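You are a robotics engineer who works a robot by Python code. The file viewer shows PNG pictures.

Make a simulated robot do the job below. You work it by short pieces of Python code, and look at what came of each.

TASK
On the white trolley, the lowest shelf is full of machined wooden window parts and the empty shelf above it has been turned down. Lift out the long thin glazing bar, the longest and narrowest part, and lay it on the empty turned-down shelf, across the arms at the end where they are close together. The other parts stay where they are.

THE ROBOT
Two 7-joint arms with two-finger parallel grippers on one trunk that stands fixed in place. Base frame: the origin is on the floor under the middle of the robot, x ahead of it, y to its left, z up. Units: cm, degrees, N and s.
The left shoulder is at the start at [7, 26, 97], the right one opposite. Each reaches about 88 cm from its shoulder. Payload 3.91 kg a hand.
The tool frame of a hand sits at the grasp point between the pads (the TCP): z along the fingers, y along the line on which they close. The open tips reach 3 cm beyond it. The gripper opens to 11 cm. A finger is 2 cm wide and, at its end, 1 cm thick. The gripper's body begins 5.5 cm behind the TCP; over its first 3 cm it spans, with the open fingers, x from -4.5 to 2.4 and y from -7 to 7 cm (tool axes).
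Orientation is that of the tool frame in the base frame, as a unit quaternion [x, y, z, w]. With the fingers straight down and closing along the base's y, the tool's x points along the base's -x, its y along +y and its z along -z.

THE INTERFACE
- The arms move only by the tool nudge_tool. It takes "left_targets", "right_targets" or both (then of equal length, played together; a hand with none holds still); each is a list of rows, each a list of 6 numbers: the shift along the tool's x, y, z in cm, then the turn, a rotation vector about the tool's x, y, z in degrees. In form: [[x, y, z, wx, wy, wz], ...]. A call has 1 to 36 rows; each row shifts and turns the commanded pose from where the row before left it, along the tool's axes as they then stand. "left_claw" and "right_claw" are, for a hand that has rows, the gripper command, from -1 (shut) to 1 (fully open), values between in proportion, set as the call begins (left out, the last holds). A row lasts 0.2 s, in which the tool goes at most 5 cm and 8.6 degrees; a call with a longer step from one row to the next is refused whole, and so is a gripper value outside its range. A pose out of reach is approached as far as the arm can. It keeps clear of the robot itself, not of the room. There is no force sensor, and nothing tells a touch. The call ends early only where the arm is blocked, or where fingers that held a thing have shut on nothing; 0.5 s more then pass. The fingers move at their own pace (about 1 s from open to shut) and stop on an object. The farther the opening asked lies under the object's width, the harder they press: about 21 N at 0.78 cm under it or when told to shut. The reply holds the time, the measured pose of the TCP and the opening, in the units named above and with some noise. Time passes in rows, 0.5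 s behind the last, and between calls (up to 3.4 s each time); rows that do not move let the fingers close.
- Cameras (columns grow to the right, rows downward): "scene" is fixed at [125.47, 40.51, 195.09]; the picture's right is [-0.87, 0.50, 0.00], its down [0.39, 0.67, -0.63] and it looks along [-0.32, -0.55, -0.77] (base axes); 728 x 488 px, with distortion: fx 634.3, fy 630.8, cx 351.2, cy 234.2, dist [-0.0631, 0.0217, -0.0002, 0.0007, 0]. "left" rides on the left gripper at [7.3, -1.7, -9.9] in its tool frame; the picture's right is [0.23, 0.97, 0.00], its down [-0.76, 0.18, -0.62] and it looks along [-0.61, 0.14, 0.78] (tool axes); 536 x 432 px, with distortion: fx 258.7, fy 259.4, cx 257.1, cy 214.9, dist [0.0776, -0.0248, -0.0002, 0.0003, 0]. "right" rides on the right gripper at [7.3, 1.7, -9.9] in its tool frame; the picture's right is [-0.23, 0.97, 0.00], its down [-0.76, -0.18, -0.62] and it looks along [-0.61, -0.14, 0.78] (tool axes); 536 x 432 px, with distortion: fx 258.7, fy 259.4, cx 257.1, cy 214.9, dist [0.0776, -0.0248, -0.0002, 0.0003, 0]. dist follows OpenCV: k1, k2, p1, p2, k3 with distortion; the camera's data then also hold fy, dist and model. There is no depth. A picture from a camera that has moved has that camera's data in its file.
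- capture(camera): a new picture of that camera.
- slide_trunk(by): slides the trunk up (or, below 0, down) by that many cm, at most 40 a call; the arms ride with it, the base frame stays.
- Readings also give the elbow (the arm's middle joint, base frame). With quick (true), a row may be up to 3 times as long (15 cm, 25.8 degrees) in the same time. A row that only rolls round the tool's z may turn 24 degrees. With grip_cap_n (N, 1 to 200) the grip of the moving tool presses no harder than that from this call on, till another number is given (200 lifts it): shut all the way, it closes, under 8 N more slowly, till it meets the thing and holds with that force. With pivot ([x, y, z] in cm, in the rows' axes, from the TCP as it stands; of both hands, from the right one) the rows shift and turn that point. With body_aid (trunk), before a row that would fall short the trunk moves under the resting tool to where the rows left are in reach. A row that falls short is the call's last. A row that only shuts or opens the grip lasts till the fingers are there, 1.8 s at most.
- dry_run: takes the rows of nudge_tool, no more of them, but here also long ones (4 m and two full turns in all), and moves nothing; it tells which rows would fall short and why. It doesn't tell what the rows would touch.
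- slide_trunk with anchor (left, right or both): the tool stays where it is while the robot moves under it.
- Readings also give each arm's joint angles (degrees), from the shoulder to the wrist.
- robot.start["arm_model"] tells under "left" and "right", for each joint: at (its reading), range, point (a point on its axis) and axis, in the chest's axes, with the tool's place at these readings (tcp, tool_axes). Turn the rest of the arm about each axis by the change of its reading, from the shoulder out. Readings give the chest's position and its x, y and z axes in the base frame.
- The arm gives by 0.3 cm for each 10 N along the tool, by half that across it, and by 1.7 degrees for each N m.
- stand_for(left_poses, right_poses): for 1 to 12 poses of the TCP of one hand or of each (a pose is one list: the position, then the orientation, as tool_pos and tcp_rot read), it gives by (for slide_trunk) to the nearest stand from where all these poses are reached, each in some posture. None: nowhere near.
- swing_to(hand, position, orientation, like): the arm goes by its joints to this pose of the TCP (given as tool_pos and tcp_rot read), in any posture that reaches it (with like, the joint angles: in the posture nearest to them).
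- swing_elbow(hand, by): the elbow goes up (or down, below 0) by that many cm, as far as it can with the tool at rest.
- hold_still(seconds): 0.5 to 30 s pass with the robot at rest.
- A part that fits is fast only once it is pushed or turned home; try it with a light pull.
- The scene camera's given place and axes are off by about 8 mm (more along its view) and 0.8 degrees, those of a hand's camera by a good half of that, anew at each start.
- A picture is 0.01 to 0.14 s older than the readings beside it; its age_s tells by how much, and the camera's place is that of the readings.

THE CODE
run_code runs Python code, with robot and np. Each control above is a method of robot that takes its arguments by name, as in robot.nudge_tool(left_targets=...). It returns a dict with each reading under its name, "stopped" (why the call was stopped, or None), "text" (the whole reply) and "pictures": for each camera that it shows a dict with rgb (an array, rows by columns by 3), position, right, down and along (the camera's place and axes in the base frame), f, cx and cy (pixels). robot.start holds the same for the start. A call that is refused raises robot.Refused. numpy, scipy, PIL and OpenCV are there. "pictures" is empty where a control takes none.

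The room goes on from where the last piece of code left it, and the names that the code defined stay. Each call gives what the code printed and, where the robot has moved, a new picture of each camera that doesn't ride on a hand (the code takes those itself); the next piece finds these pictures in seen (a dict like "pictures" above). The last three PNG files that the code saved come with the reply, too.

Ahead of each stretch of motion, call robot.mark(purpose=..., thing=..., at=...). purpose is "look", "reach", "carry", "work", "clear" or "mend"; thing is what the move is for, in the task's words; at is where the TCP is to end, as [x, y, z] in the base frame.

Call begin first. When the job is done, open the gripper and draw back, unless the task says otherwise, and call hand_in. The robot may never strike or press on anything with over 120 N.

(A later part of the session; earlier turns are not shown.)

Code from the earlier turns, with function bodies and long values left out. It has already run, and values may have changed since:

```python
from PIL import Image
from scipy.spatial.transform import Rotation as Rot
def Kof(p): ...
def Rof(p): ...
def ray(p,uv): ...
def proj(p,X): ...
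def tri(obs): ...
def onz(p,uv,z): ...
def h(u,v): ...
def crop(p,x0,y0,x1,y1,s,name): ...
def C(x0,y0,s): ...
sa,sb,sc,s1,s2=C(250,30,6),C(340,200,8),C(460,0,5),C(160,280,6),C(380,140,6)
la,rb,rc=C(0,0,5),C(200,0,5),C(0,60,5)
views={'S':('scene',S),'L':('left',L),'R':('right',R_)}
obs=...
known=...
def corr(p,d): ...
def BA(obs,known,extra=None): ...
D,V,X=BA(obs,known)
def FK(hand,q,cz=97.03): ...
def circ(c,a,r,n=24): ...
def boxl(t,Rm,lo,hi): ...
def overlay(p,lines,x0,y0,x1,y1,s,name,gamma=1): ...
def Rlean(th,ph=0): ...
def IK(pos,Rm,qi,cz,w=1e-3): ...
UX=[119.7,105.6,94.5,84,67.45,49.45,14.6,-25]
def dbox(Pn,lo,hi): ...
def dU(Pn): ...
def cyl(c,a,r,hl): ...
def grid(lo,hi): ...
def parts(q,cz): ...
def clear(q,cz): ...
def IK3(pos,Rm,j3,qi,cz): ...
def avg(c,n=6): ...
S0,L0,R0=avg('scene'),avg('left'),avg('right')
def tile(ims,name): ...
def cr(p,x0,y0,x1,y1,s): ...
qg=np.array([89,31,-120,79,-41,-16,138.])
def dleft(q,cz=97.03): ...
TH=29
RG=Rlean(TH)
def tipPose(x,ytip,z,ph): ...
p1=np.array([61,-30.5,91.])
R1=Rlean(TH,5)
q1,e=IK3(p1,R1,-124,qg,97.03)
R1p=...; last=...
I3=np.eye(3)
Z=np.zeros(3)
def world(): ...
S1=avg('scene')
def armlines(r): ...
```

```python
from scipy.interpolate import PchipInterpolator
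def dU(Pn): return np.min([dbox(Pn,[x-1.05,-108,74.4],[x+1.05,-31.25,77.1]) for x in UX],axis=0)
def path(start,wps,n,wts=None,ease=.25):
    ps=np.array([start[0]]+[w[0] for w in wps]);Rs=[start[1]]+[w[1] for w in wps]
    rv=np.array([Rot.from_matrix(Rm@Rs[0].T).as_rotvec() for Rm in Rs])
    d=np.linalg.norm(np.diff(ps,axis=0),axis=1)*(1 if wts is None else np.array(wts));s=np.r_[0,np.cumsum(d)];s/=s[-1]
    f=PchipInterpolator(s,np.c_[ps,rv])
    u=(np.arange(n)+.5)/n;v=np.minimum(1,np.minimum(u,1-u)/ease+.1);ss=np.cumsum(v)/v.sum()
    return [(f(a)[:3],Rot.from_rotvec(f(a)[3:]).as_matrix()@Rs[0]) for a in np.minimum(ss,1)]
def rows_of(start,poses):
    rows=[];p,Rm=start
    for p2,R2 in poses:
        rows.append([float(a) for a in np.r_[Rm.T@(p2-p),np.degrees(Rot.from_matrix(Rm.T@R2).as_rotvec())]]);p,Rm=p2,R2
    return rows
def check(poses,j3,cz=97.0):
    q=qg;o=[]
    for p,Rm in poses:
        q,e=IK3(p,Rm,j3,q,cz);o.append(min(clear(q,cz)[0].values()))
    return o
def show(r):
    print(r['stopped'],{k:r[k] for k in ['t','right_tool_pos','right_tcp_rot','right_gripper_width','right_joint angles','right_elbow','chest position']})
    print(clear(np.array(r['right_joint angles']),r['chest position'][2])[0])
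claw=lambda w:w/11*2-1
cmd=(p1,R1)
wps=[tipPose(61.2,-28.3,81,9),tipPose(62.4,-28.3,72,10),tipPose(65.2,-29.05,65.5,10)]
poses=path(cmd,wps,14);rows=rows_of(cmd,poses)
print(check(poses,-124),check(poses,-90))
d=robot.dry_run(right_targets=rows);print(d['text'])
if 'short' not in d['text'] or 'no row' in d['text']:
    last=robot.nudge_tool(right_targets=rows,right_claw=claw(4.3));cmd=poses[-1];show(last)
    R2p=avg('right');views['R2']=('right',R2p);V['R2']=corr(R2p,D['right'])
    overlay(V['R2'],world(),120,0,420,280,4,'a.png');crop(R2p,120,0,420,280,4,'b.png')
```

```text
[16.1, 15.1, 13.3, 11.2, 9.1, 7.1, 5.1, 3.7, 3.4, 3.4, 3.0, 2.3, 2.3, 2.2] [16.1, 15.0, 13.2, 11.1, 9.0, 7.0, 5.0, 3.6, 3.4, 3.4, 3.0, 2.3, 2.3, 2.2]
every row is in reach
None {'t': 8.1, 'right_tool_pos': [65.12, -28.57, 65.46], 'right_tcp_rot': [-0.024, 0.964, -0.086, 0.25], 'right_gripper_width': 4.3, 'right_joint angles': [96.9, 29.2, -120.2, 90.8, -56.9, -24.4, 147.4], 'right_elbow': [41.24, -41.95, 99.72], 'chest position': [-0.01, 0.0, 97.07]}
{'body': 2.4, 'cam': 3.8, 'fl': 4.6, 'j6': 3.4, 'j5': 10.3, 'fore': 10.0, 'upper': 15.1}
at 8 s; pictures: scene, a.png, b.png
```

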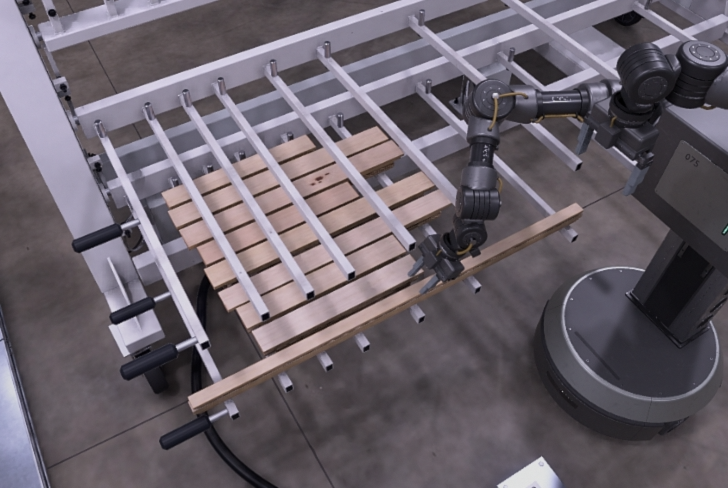

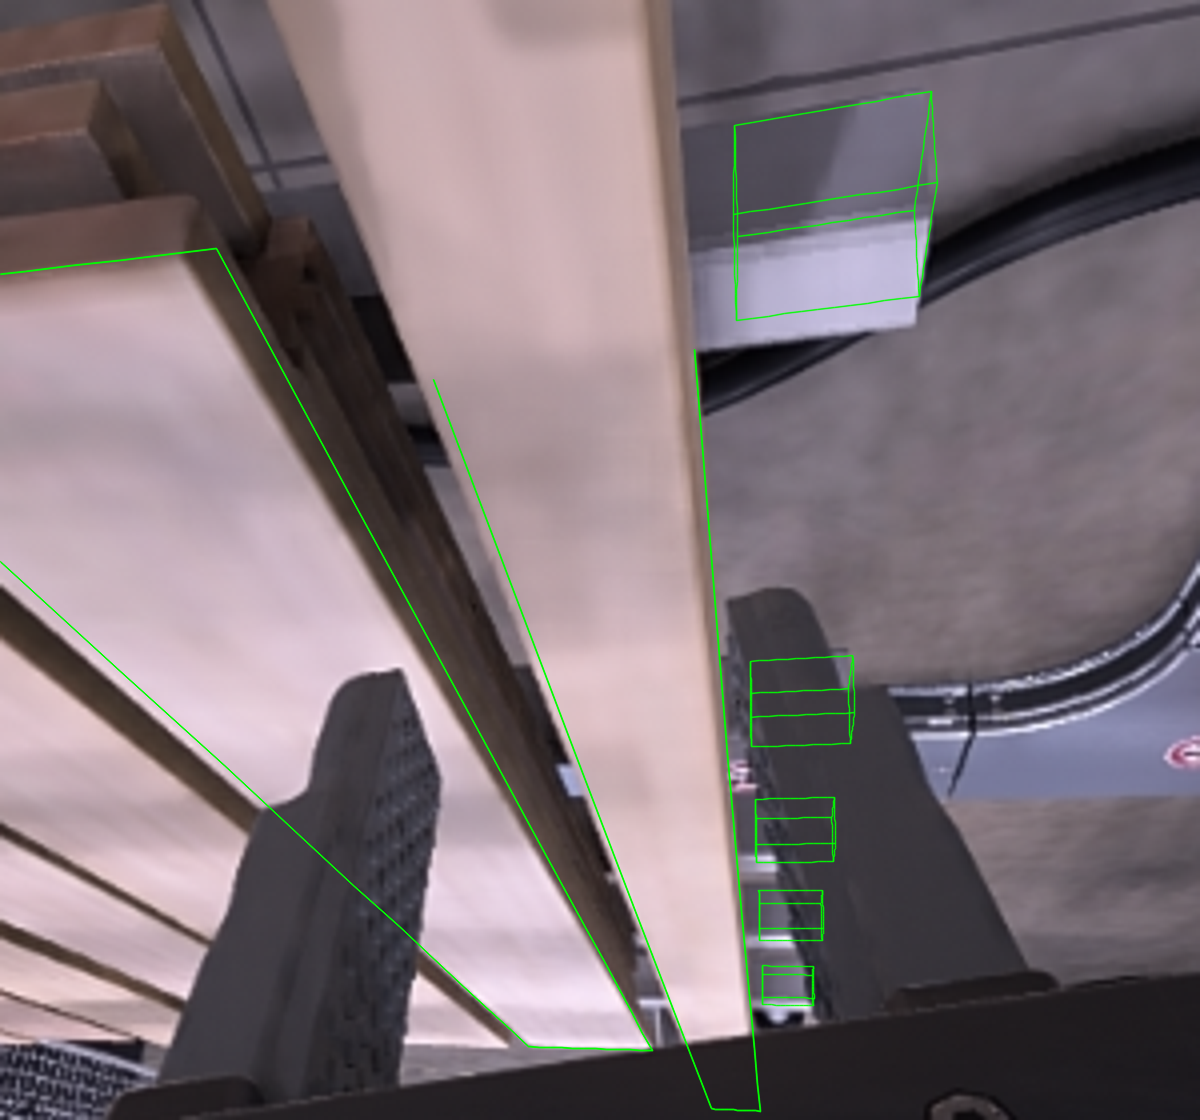

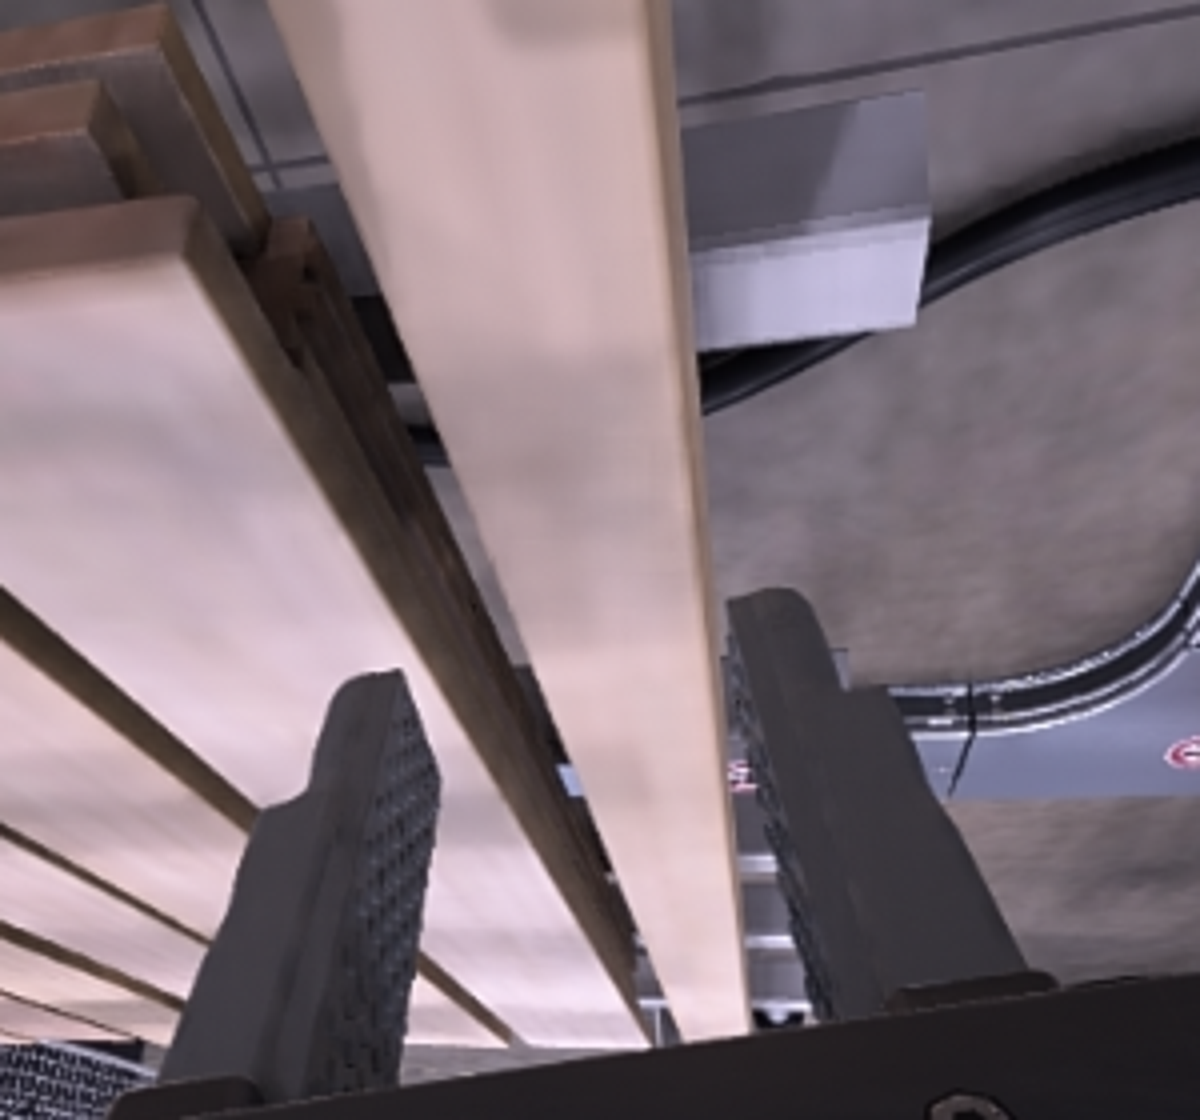

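```python
r1,r2=C(200,0,5),C(120,0,4)
obs['b8n2']['R1']=r1(428,832);obs['b8n2']['R2']=r2(648,1048);obs['b8n']['R2']=r2(188,256)
obs['endf']={'S':s1(167,707),'R1':r1(486,991)};obs['endn']={'S':s1(200,770),'R1':r1(535,988)}
a_,b_=1.0,1.25
tips=[('R1','U5',r1(317,436),-a_,b_),('R1','U5',r1(333,521),a_,b_),('R1','U5',r1(312,317),-a_,-b_),
('R1','L4',r1(599,274),-a_,b_),('R1','L4',r1(600,327),a_,b_),('R1','L4',r1(594,224),-a_,-b_),('R1','L3',r1(592,514),-a_,b_),('R1','L3',r1(593,552),a_,b_),('R1','L2',r1(588,686),-a_,b_),('R1','L2',r1(589,712),a_,b_),
('R2','L5',r2(930,215),-a_,b_),('R2','L5',r2(915,325),a_,b_),('R2','L5',r2(923,91),-a_,-b_),('R2','L4',r2(847,649),-a_,-b_),
('R','U5',rb(897,1145),-a_,b_),('R','U5',rb(896,1182),a_,b_),('R','U5',rb(873,1094),-a_,-b_),('R','L6',rb(919,414),-a_,b_),('R','L6',rb(914,468),a_,b_)]
t2=np.array(last['right_tool_pos']);Rm2=Rot.from_quat(last['right_tcp_rot']).as_matrix()
t0=np.array(robot.start['right_tool_pos']);Rm0=Rot.from_quat(robot.start['right_tcp_rot']).as_matrix()
known2=known+[('R2',r2(402,669),t2+Rm2@[1,-2.15,3]),('R2',r2(440,778),t2+Rm2@[-1,-2.15,3]),('R2',r2(727,601),t2+Rm2@[1,2.15,3]),
 ('R',rc(826,596),t0+Rm0@[1,-5.5,3]),('R',rc(892,727),t0+Rm0@[-1,-5.5,3]),('R',rb(840,677),t0+Rm0@[1,5.5,3]),('R',rb(833,845),t0+Rm0@[-1,5.5,3])]
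def extra(V,X):
    r=[]
    for v,n,uv,dx,dz in tips: r+=list((proj(V[v],X[n]+[dx,0,dz])[0]-uv)/.7)
    return r
D,V,X=BA(obs,known2,extra);print(D)
for n in ['U5','U6','L6','L5','L4','L3','L2','b8n','b8n2','endf','endn','pinU5','pinL5']:print(n,X[n])
for v,uv,Xk in known2: print(v,proj(V[v],Xk)[0]-uv,end='; ')
for z in [59.3,59.6,59.9]:
    print('\nz',z)
    print(' S far',onz(V['S'],s1(167,707),z),onz(V['S'],s2(1174,373),z),' near',onz(V['S'],s1(200,770),z),onz(V['S'],s2(1222,414),z))
    print(' R far',[onz(V['R'],rb(*q),z)[:2] for q in [(793,0),(779,660),(775,1250)]],' near',[onz(V['R'],rb(*q),z)[:2] for q in [(903,0),(862,650),(832,1250)]])
    print(' R1 far',[onz(V['R1'],r1(*q),z)[:2] for q in [(347,0),(419,500)]],' near',[onz(V['R1'],r1(*q),z)[:2] for q in [(489,0),(513,500)]],'b8',onz(V['R1'],r1(270,0),z))
    print(' R2 far',[onz(V['R2'],r2(*q),z)[:2] for q in [(268,0),(450,460),(587,800)]],' near',[onz(V['R2'],r2(*q),z)[:2] for q in [(647,0),(690,460),(728,800)]],'b8',onz(V['R2'],r2(392,600),z))
```

```text
rms 0.5745579835063308 2.1829315018967206
{'scene': array([ 0.2 , -0.12,  1.29,  0.76, -0.01, -0.43]), 'left': array([-0.22,  0.2 ,  0.21,  0.65, -0.03, -0.05]), 'right': array([-0.42,  0.03,  0.19,  0.32,  0.18,  0.14])}
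U5 [ 67.39 -31.32  76.12]
U6 [ 49.59 -31.12  76.31]
L6 [ 49.5  -23.97  53.42]
L5 [ 67.45 -24.08  53.61]
L4 [ 83.95 -24.12  53.26]
L3 [ 94.44 -24.17  53.27]
L2 [105.41 -24.2   53.3 ]
b8n [ 61.64 -32.7   59.97]
b8n2 [107.36 -32.61  59.79]
endf [127.31 -30.89  59.49]
endn [127.17 -27.78  59.7 ]
pinU5 [  67.37 -104.69   82.38]
pinL5 [ 67.5  -97.95  59.23]
S [ 0.92 -0.19]; S [ 0.95 -0.26]; S [-0.57 -0.28]; S [-0.5  -0.05]; R2 [1.24 0.71]; R2 [2.32 3.  ]; R2 [-1.05  0.9 ]; R [-1.87 -2.04]; R [-0.06 -0.14]; R [-0.19 -1.73]; R [-0.39  0.05]; 
z 59.3
 S far [127.31 -30.97  59.3 ] [ 10.16 -31.08  59.3 ]  near [127.17 -27.97  59.3 ] [  9.99 -27.98  59.3 ]
 R far [array([ 33.92, -30.5 ]), array([ 55.32, -30.5 ]), array([ 92.05, -30.55])]  near [array([ 34.76, -27.17]), array([ 55.71, -27.18]), array([ 92.76, -27.31])]
 R1 far [array([ 70.62, -30.89]), array([ 86.2 , -30.79])]  near [array([ 71.38, -27.5 ]), array([ 86.98, -27.51])] b8 [ 70.22 -32.72  59.3 ]
 R2 far [array([ 59.85, -30.97]), array([ 65.67, -30.97]), array([ 77.66, -30.93])]  near [array([ 60.38, -27.52]), array([ 66.1 , -27.53]), array([ 77.83, -27.43])] b8 [ 68.91 -33.03  59.3 ]

z 59.6
 S far [127.31 -30.82  59.6 ] [ 10.42 -30.92  59.6 ]  near [127.17 -27.82  59.6 ] [ 10.25 -27.82  59.6 ]
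 R far [array([ 33.9 , -30.58]), array([ 55.18, -30.58]), array([ 91.71, -30.63])]  near [array([ 34.73, -27.28]), array([ 55.57, -27.28]), array([ 92.41, -27.41])]
 R1 far [array([ 70.45, -30.87]), array([ 85.9 , -30.77])]  near [array([ 71.2 , -27.51]), array([ 86.67, -27.52])] b8 [ 70.05 -32.69  59.6 ]
 R2 far [array([ 59.68, -30.84]), array([ 65.35, -30.85]), array([ 77.  , -30.81])]  near [array([ 60.2 , -27.49]), array([ 65.77, -27.49]), array([ 77.17, -27.4 ])] b8 [ 68.49 -32.84  59.6 ]

z 59.9
 S far [127.3  -30.66  59.9 ] [ 10.67 -30.76  59.9 ]  near [127.16 -27.66  59.9 ] [ 10.5  -27.67  59.9 ]
 R far [array([ 33.88, -30.67]), array([ 55.04, -30.66]), array([ 91.37, -30.71])]  near [array([ 34.71, -27.38]), array([ 55.43, -27.38]), array([ 92.07, -27.52])]
 R1 far [array([ 70.28, -30.85]), array([ 85.6 , -30.75])]  near [array([ 71.03, -27.52]), array([ 86.36, -27.53])] b8 [ 69.89 -32.66  59.9 ]
 R2 far [array([ 59.52, -30.72]), array([ 65.03, -30.72]), array([ 76.34, -30.68])]  near [array([ 60.03, -27.46]), array([ 65.43, -27.46]), array([ 76.5 , -27.37])] b8 [ 68.08 -32.66  59.9 ]
at 8 s; pictures: none, as the robot has not moved
```

```python
for uv,y in [(r2(888,685),3.65),(r2(848,690),3.15),(r2(308,790),-3.15),(r2(258,813),-3.65)]:
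    o,d=ray(V['R2'],uv);o=Rm2.T@(o-t2);d=Rm2.T@d;print(o+d*(0.6-o[0])/d[0],o+d*(1-o[0])/d[0])
YB=-29.08
wps=[tipPose(66.25,YB,63.7,8.5),tipPose(67.3,YB,62,4),tipPose(68.2,YB,60.55,0)]
poses=path(cmd,wps,8);rows=rows_of(cmd,poses)
print(check(poses,-120))
d=robot.dry_run(right_targets=rows);print(d['text'])
if 'every row' in d['text']:
    last=robot.nudge_tool(right_targets=rows);cmd=poses[-1];show(last)
    R3p=avg('right');V['R3']=corr(R3p,D['right']);crop(R3p,120,0,420,280,4,'a.png')
    S3=avg('scene',3);crop(S3,360,160,520,330,7,'b.png')
    L3=avg('left',3);crop(L3,0,0,260,260,4,'c.png')
```

```text
[0.6  3.73 0.95] [1.   3.58 0.32]
[0.6  3.3  1.02] [1.   3.18 0.38]
[ 0.6  -3.38  1.16] [ 1.   -3.09  0.51]
[ 0.6  -3.97  0.85] [ 1.   -3.65  0.22]
[2.3, 2.3, 2.3, 2.0, 2.0, 2.3, 2.1, 2.1]
every row is in reach
None {'t': 10.2, 'right_tool_pos': [68.14, -29.14, 60.76], 'right_tcp_rot': [0.001, 0.968, -0.004, 0.251], 'right_gripper_width': 4.31, 'right_joint angles': [90.3, 31.4, -119.3, 80.2, -42.5, -17.3, 137.9], 'right_elbow': [40.92, -43.42, 95.61], 'chest position': [-0.04, -0.03, 96.82]}
{'body': 3.2, 'cam': 7.3, 'fl': 2.0, 'j6': 2.9, 'j5': 4.9, 'fore': 5.6, 'upper': 13.9}
at 10 s; pictures: scene, a.png, b.png, c.png
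```

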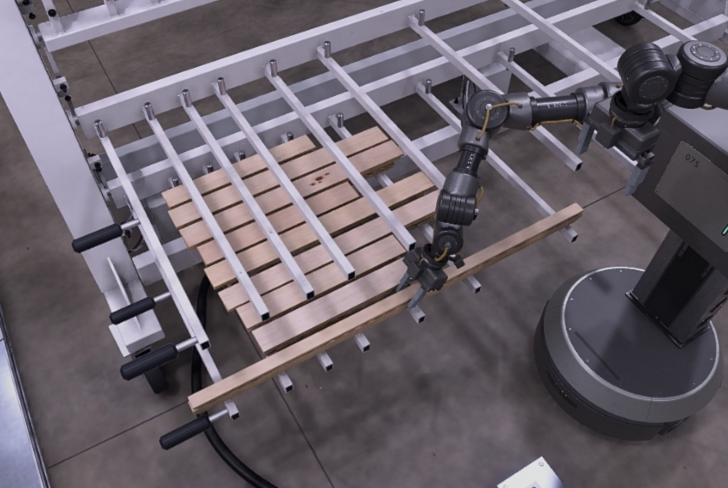

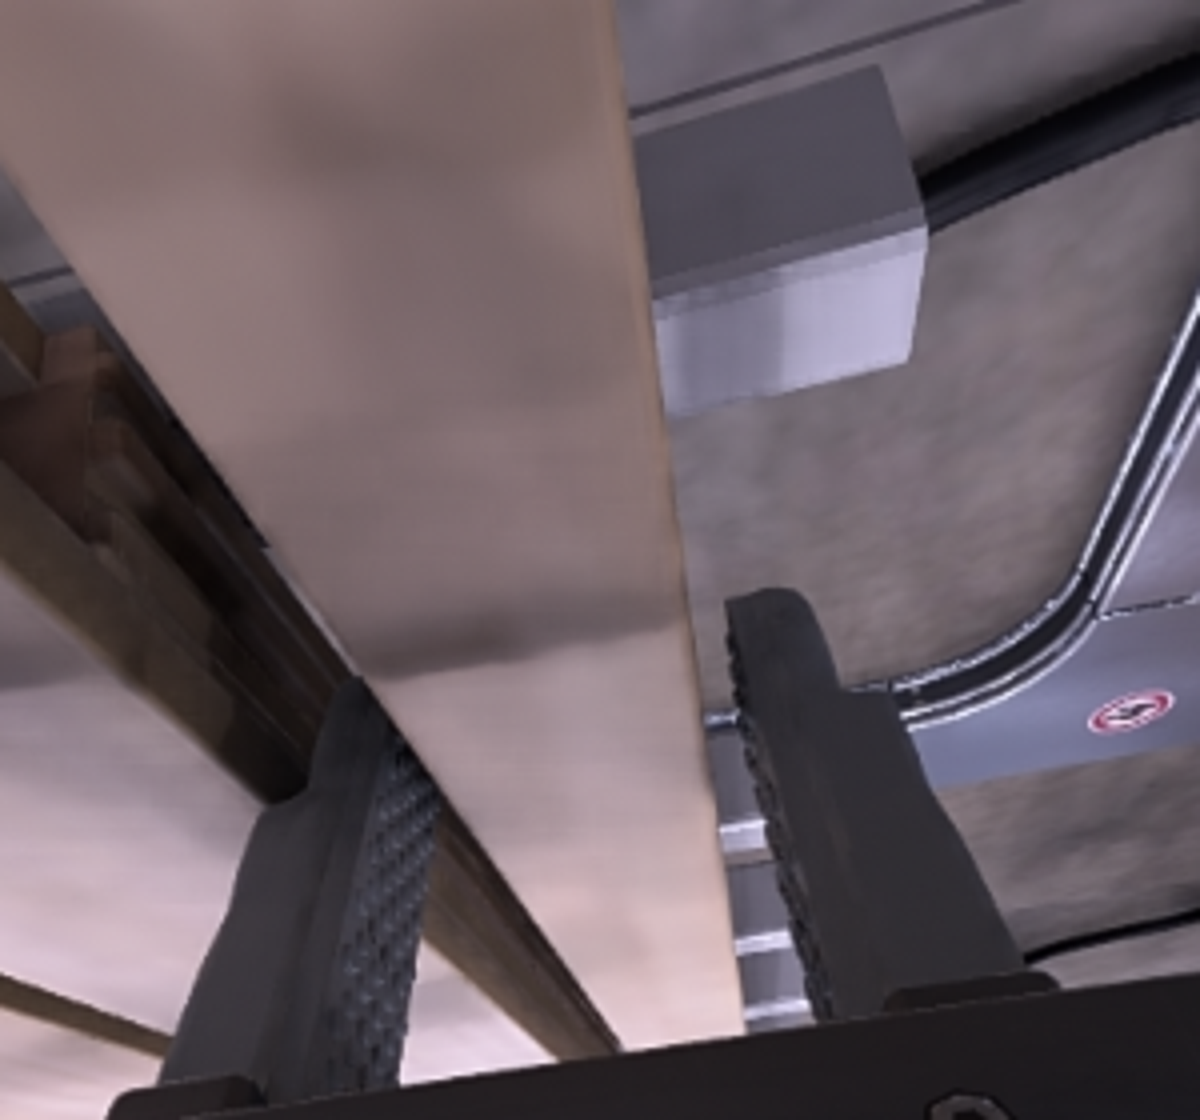

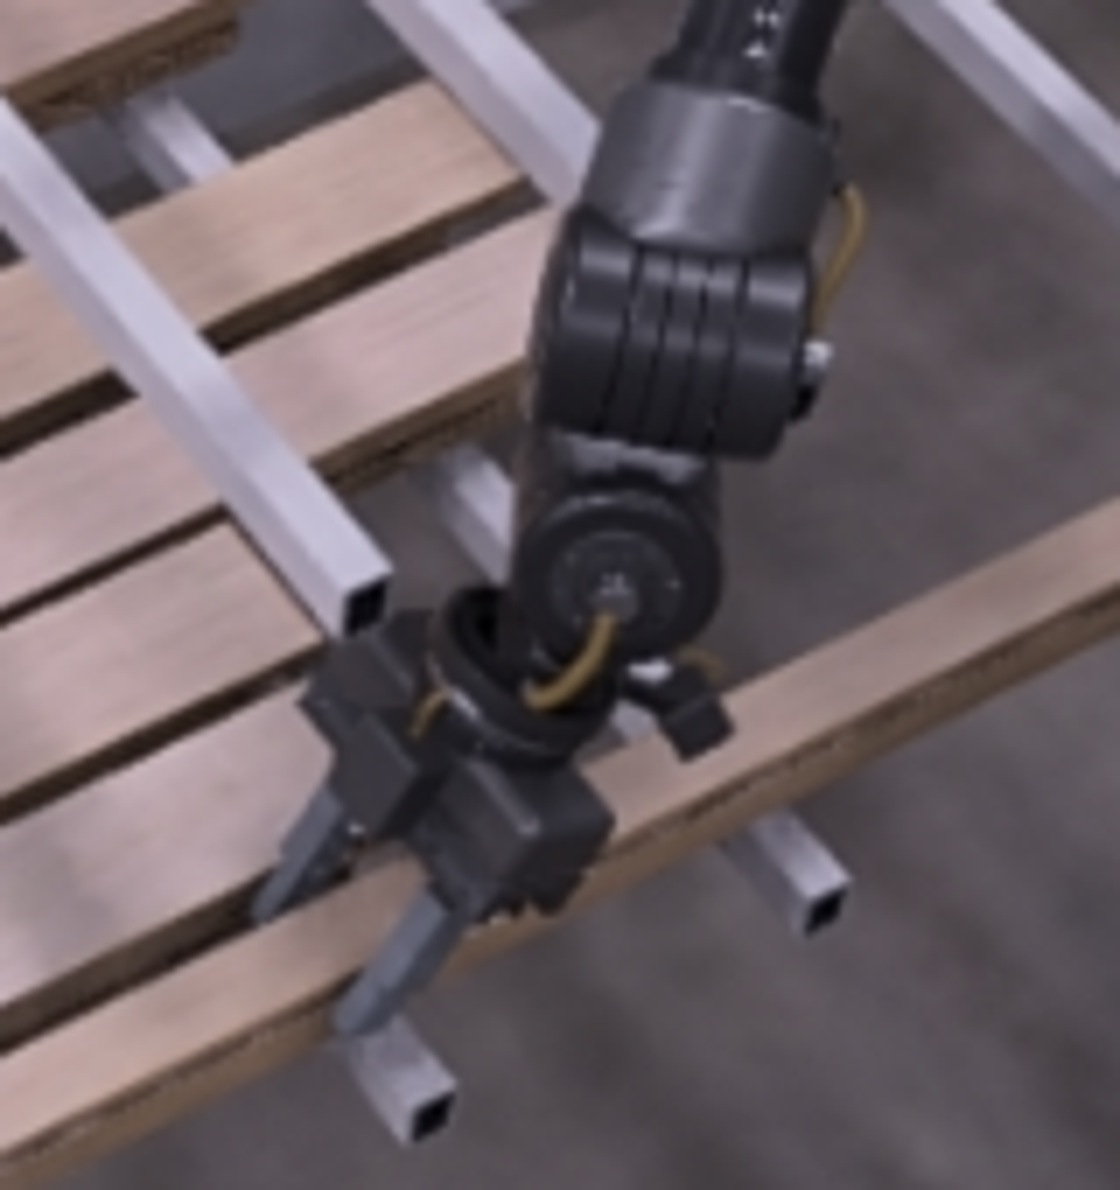

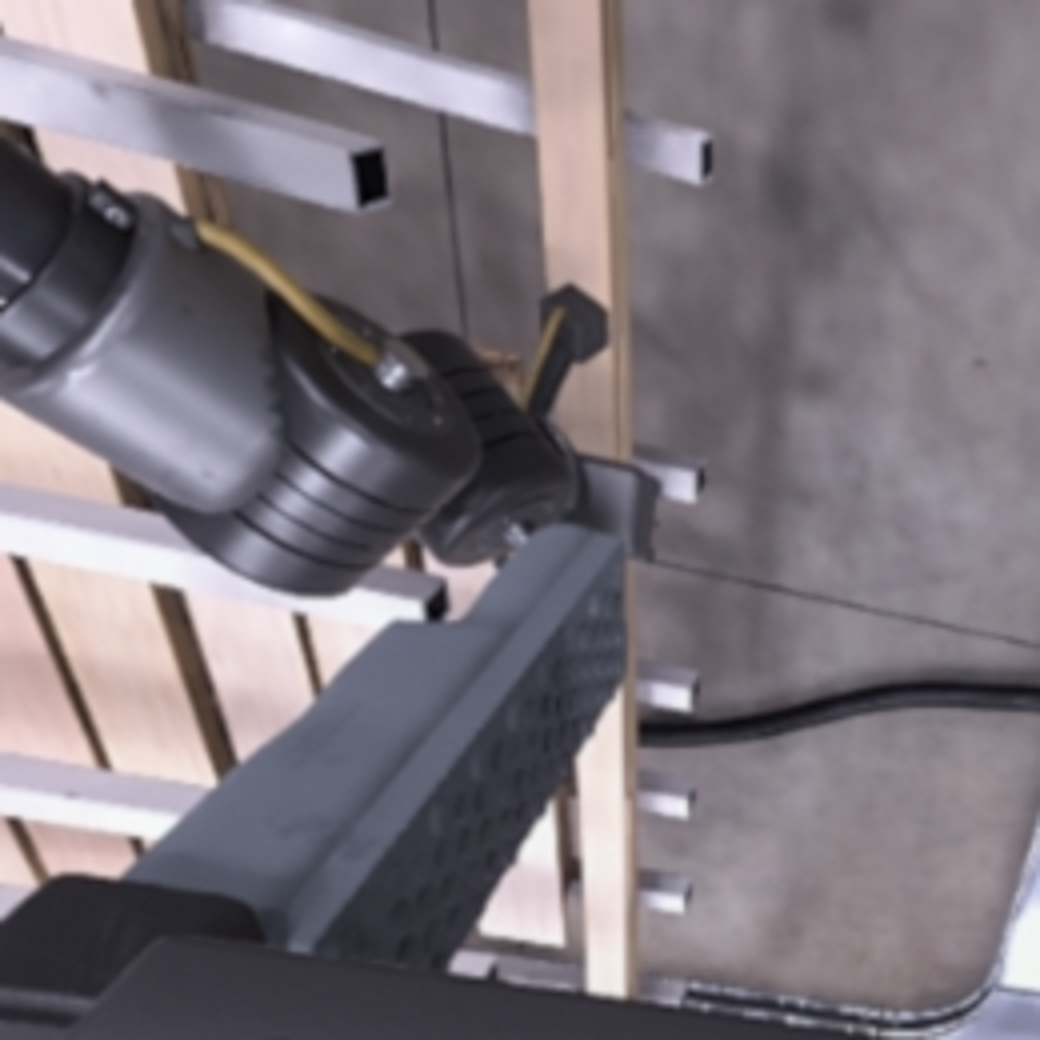

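```python
for z in [59.4,59.65,59.9]:
    print(z,' far',[onz(V['R3'],r2(*q),z)[:2] for q in [(0,160),(262,535),(440,795),(620,1045)]],' near',[onz(V['R3'],r2(*q),z)[:2] for q in [(612,0),(690,600),(718,830),(745,1030)]],'b8',[onz(V['R3'],r2(*q),z)[:2] for q in[(0,568),(255,800),(560,1060)]])
print('L5',tri([(V['R3'],r2(928,224)),(V['R2'],r2(930,215))]),tri([(V['R3'],r2(908,361)),(V['R2'],r2(915,325))]),tri([(V['R3'],r2(928,224)),(V['S'],sb(683,918))]),tri([(V['R3'],r2(908,361)),(V['S'],sb(629,944))]))
r=robot.capture(camera='scene');print(r['text'])
dd=np.abs(S3['rgb'].astype(int)-S0['rgb'].astype(int)).max(2);Image.fromarray(np.clip(dd*4,0,255).astype(np.uint8)).resize((1456,976)).save('a.png')
```

```text
59.4  far [array([ 60.75, -31.12]), array([ 63.98, -31.13]), array([ 69.32, -31.2 ]), array([ 86.33, -31.16])]  near [array([ 60.84, -27.59]), array([ 66.16, -27.57]), array([ 72.16, -27.61]), array([ 86.69, -27.64])] b8 [array([ 63.71, -33.4 ]), array([ 68.52, -33.46]), array([ 87.16, -33.07])]
59.65  far [array([ 60.61, -30.99]), array([ 63.71, -31.  ]), array([ 68.84, -31.07]), array([ 85.17, -31.03])]  near [array([ 60.7, -27.6]), array([ 65.81, -27.58]), array([ 71.57, -27.61]), array([ 85.53, -27.65])] b8 [array([ 63.45, -33.18]), array([ 68.07, -33.23]), array([ 85.98, -32.86])]
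59.9  far [array([ 60.47, -30.86]), array([ 63.44, -30.87]), array([ 68.36, -30.93]), array([ 84.02, -30.9 ])]  near [array([ 60.56, -27.61]), array([ 65.46, -27.59]), array([ 70.98, -27.62]), array([ 84.36, -27.66])] b8 [array([ 63.19, -32.96]), array([ 67.62, -33.01]), array([ 84.79, -32.66])]
L5 (array([ 67.17, -23.97,  54.09]), [0.04, 0.04]) (array([ 69.33, -23.92,  54.  ]), [0.04, 0.04]) (array([ 66.49, -24.14,  54.86]), [0.1, 0.1]) (array([ 68.48, -24.17,  54.84]), [0.04, 0.04])
taken
at 10 s; pictures: a.png
```

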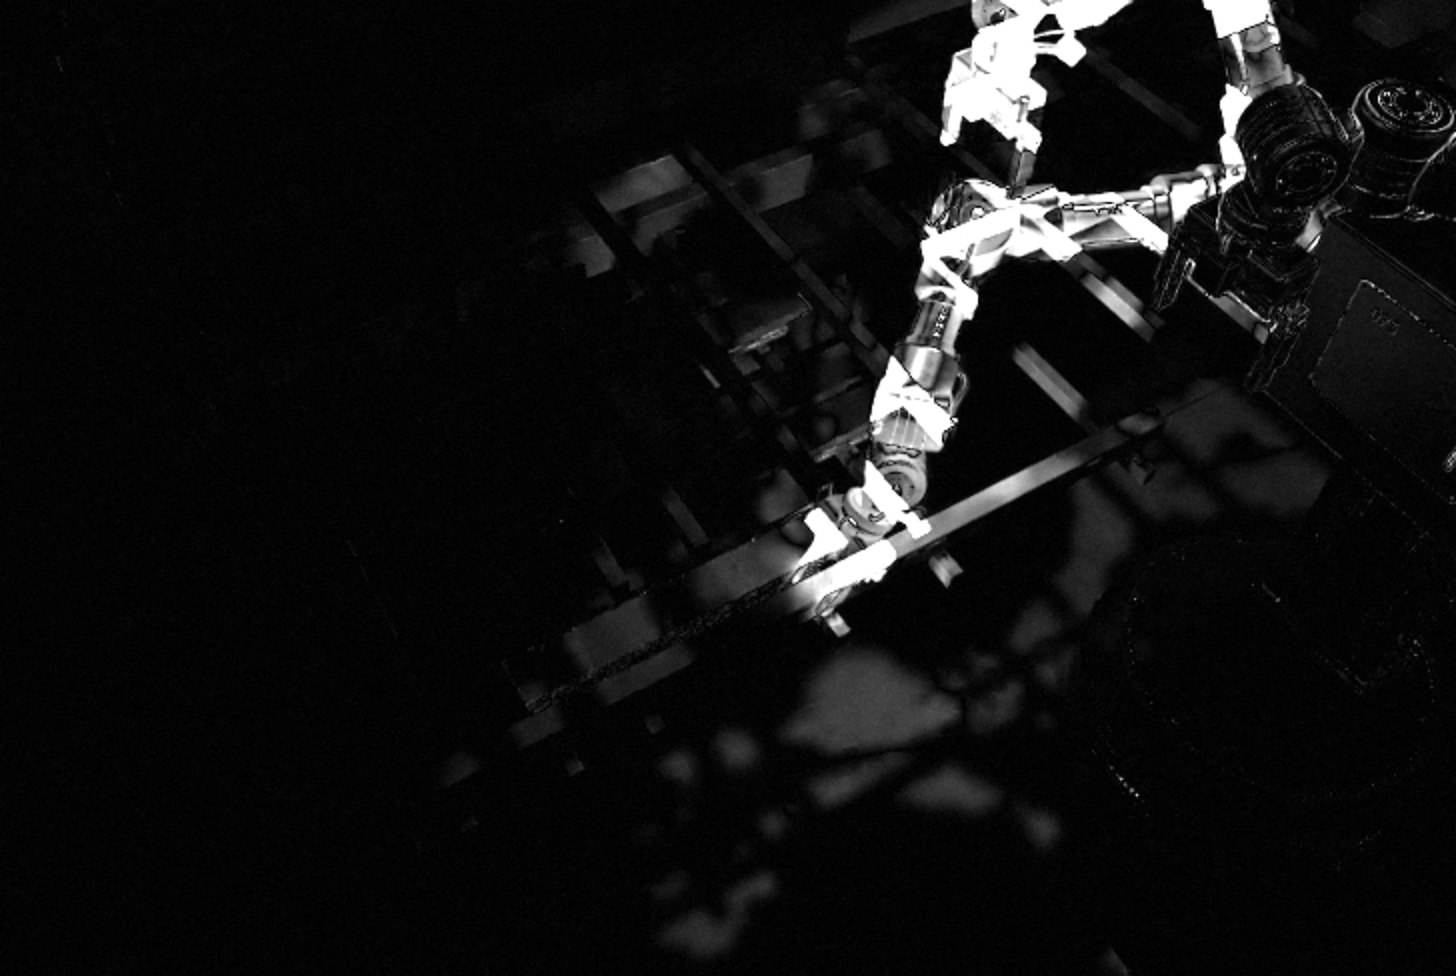

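```python
last=robot.nudge_tool(right_targets=[[0,0,0,0,0,0]],right_claw=-1);show(last)
R4p=avg('right');V['R4']=corr(R4p,D['right']);crop(R4p,120,0,420,280,4,'a.png')
S4=avg('scene',3)
def diff(a,b,name):
    dd=np.abs(a['rgb'].astype(int)-b['rgb'].astype(int)).max(2);Image.fromarray(np.clip(dd*4,0,255).astype(np.uint8)).resize((1456,976)).save(name)
diff(S4,S0,'b.png');grasp=last
```

```text
None {'t': 11.0, 'right_tool_pos': [68.2, -29.04, 60.74], 'right_tcp_rot': [0.001, 0.968, 0.0, 0.25], 'right_gripper_width': 3.28, 'right_joint angles': [90.2, 31.5, -119.1, 80.1, -42.2, -17.1, 137.7], 'right_elbow': [41.07, -43.26, 95.45], 'chest position': [-0.05, -0.04, 96.81]}
{'body': 3.2, 'cam': 7.3, 'fl': 2.0, 'j6': 2.9, 'j5': 4.9, 'fore': 5.6, 'upper': 13.9}
at 11 s; pictures: scene, a.png, b.png
```

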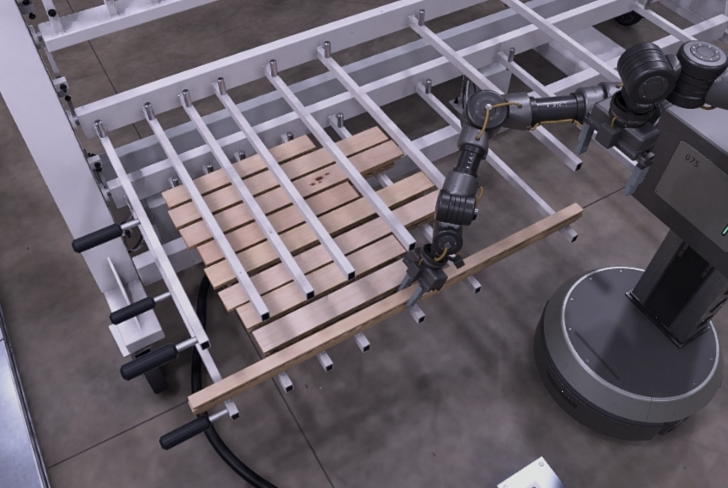

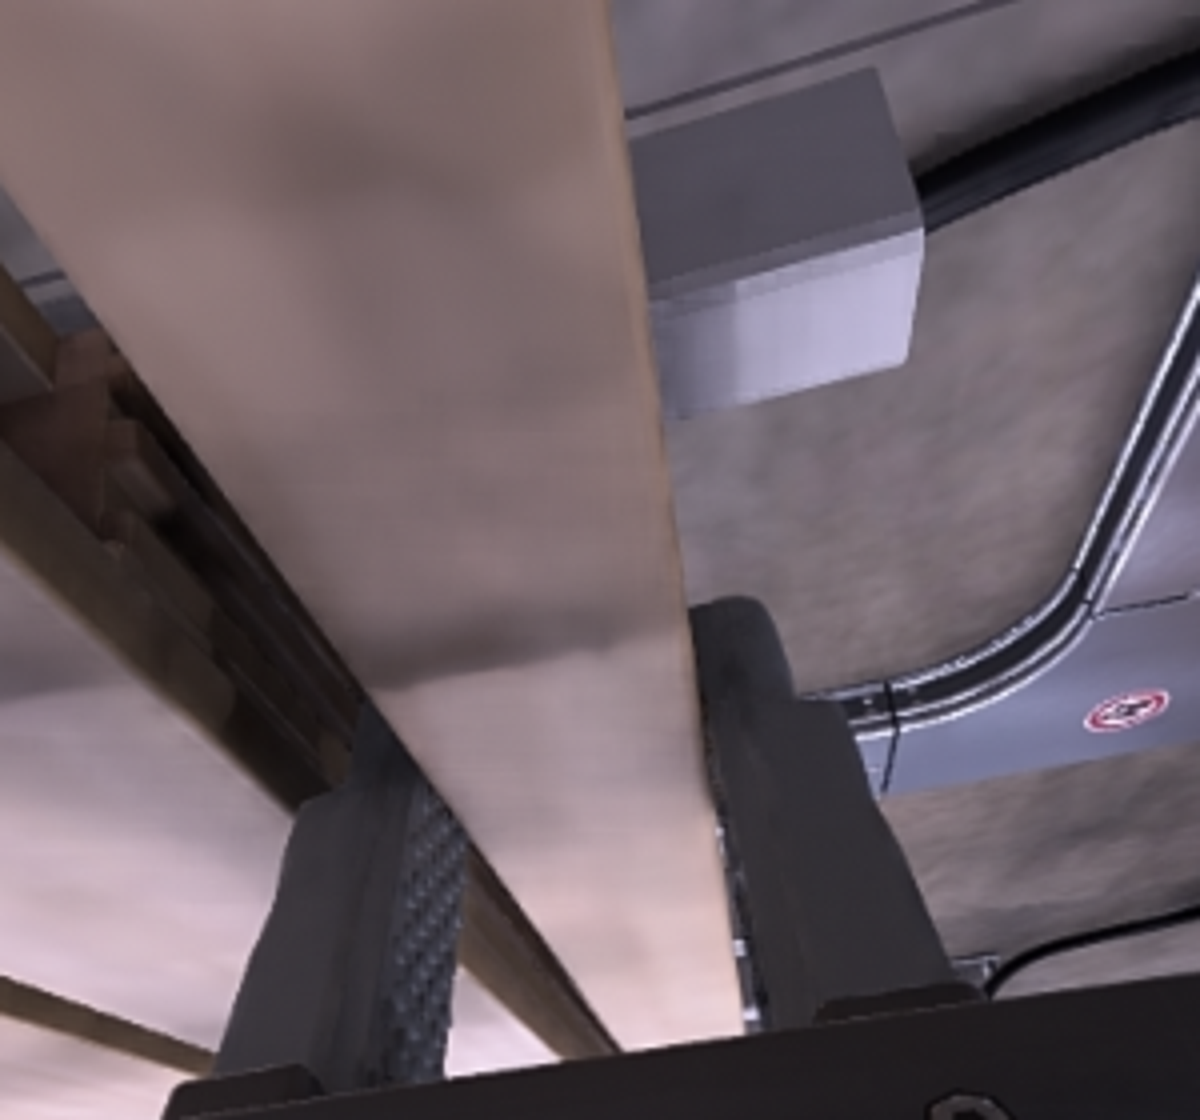

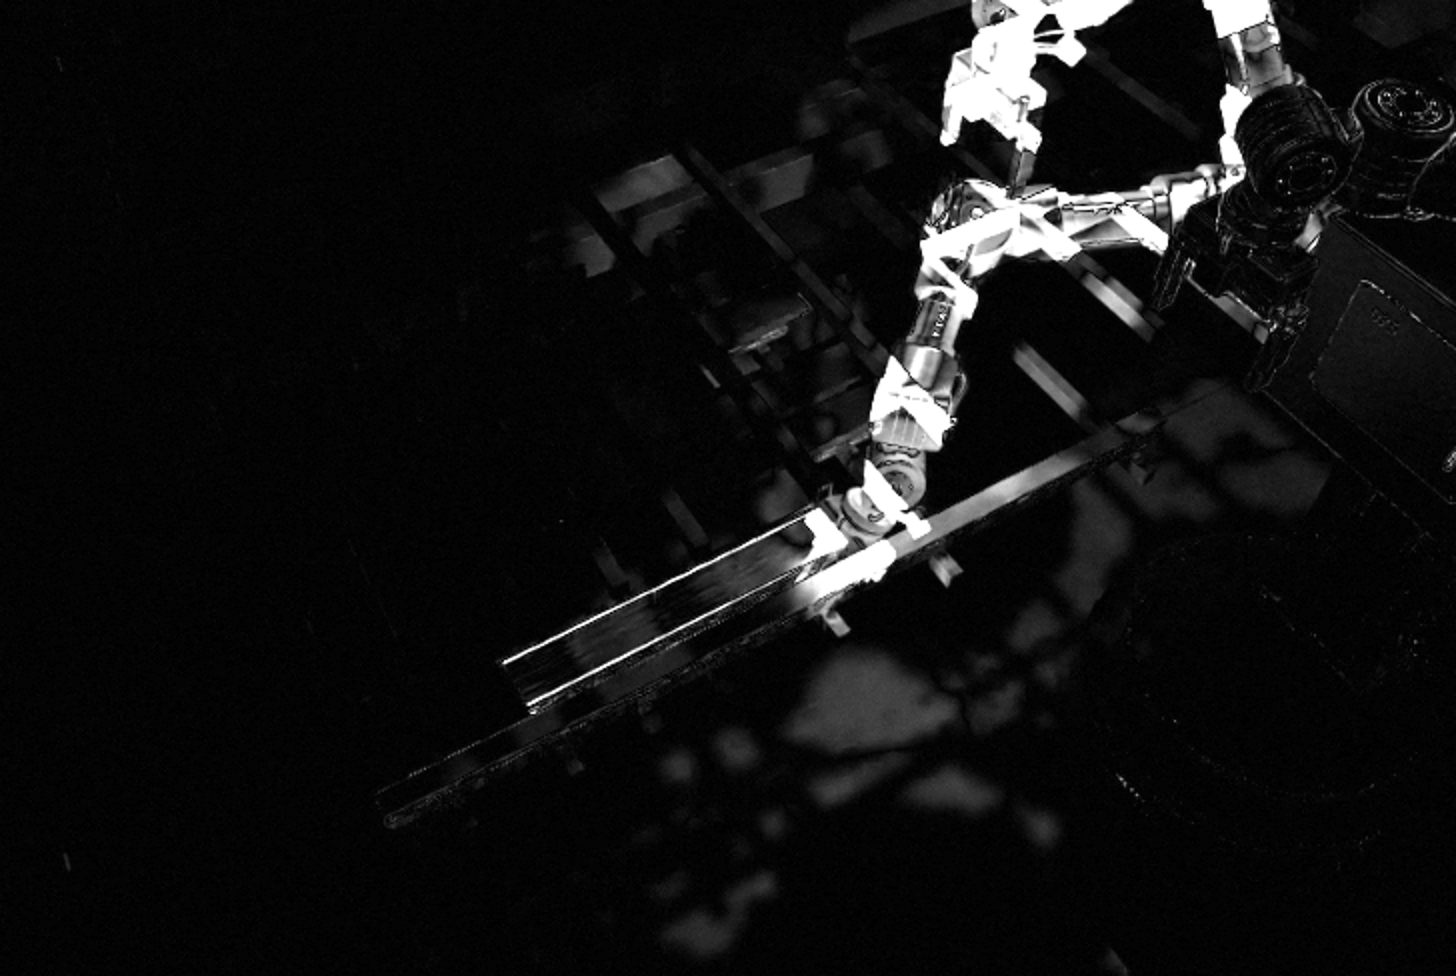

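```python
robot.mark(purpose='carry',thing='long thin glazing bar',at=[68.2,-43,83.3])
wps=[(np.array([67.75,-29.0,61.6]),RG),(np.array([67.3,-27.6,62.6]),RG)]
poses=path(cmd,wps,6);rows=rows_of(cmd,poses)
print(check(poses,-120))
last=robot.nudge_tool(right_targets=rows);cmd=poses[-1];show(last)
R5p=avg('right',3);V['R5']=corr(R5p,D['right']);crop(R5p,120,0,420,280,4,'a.png')
S5=avg('scene',3);diff(S5,S0,'b.png')
def barl(r):
    d=np.array(r['right_tool_pos'])-grasp['right_tool_pos'];return boxl(d,I3,[10.45,-30.8,59.8],[127.25,-27.7,59.8])
overlay(corr(S5,D['scene']),barl(last),160,160,620,450,3,'c.png')
```

```text
[2.0, 2.0, 2.0, 1.9, 1.9, 2.1]
None {'t': 13.4, 'right_tool_pos': [67.42, -27.71, 62.61], 'right_tcp_rot': [0.001, 0.968, 0.0, 0.251], 'right_gripper_width': 3.28, 'right_joint angles': [92.6, 31.3, -118.9, 84.5, -45.1, -18.7, 141.6], 'right_elbow': [40.9, -43.46, 97.01], 'chest position': [0.11, 0.01, 96.95]}
{'body': 2.1, 'cam': 5.9, 'fl': 2.6, 'j6': 3.0, 'j5': 7.0, 'fore': 7.1, 'upper': 14.4}
at 13 s; pictures: scene, a.png, b.png, c.png
```

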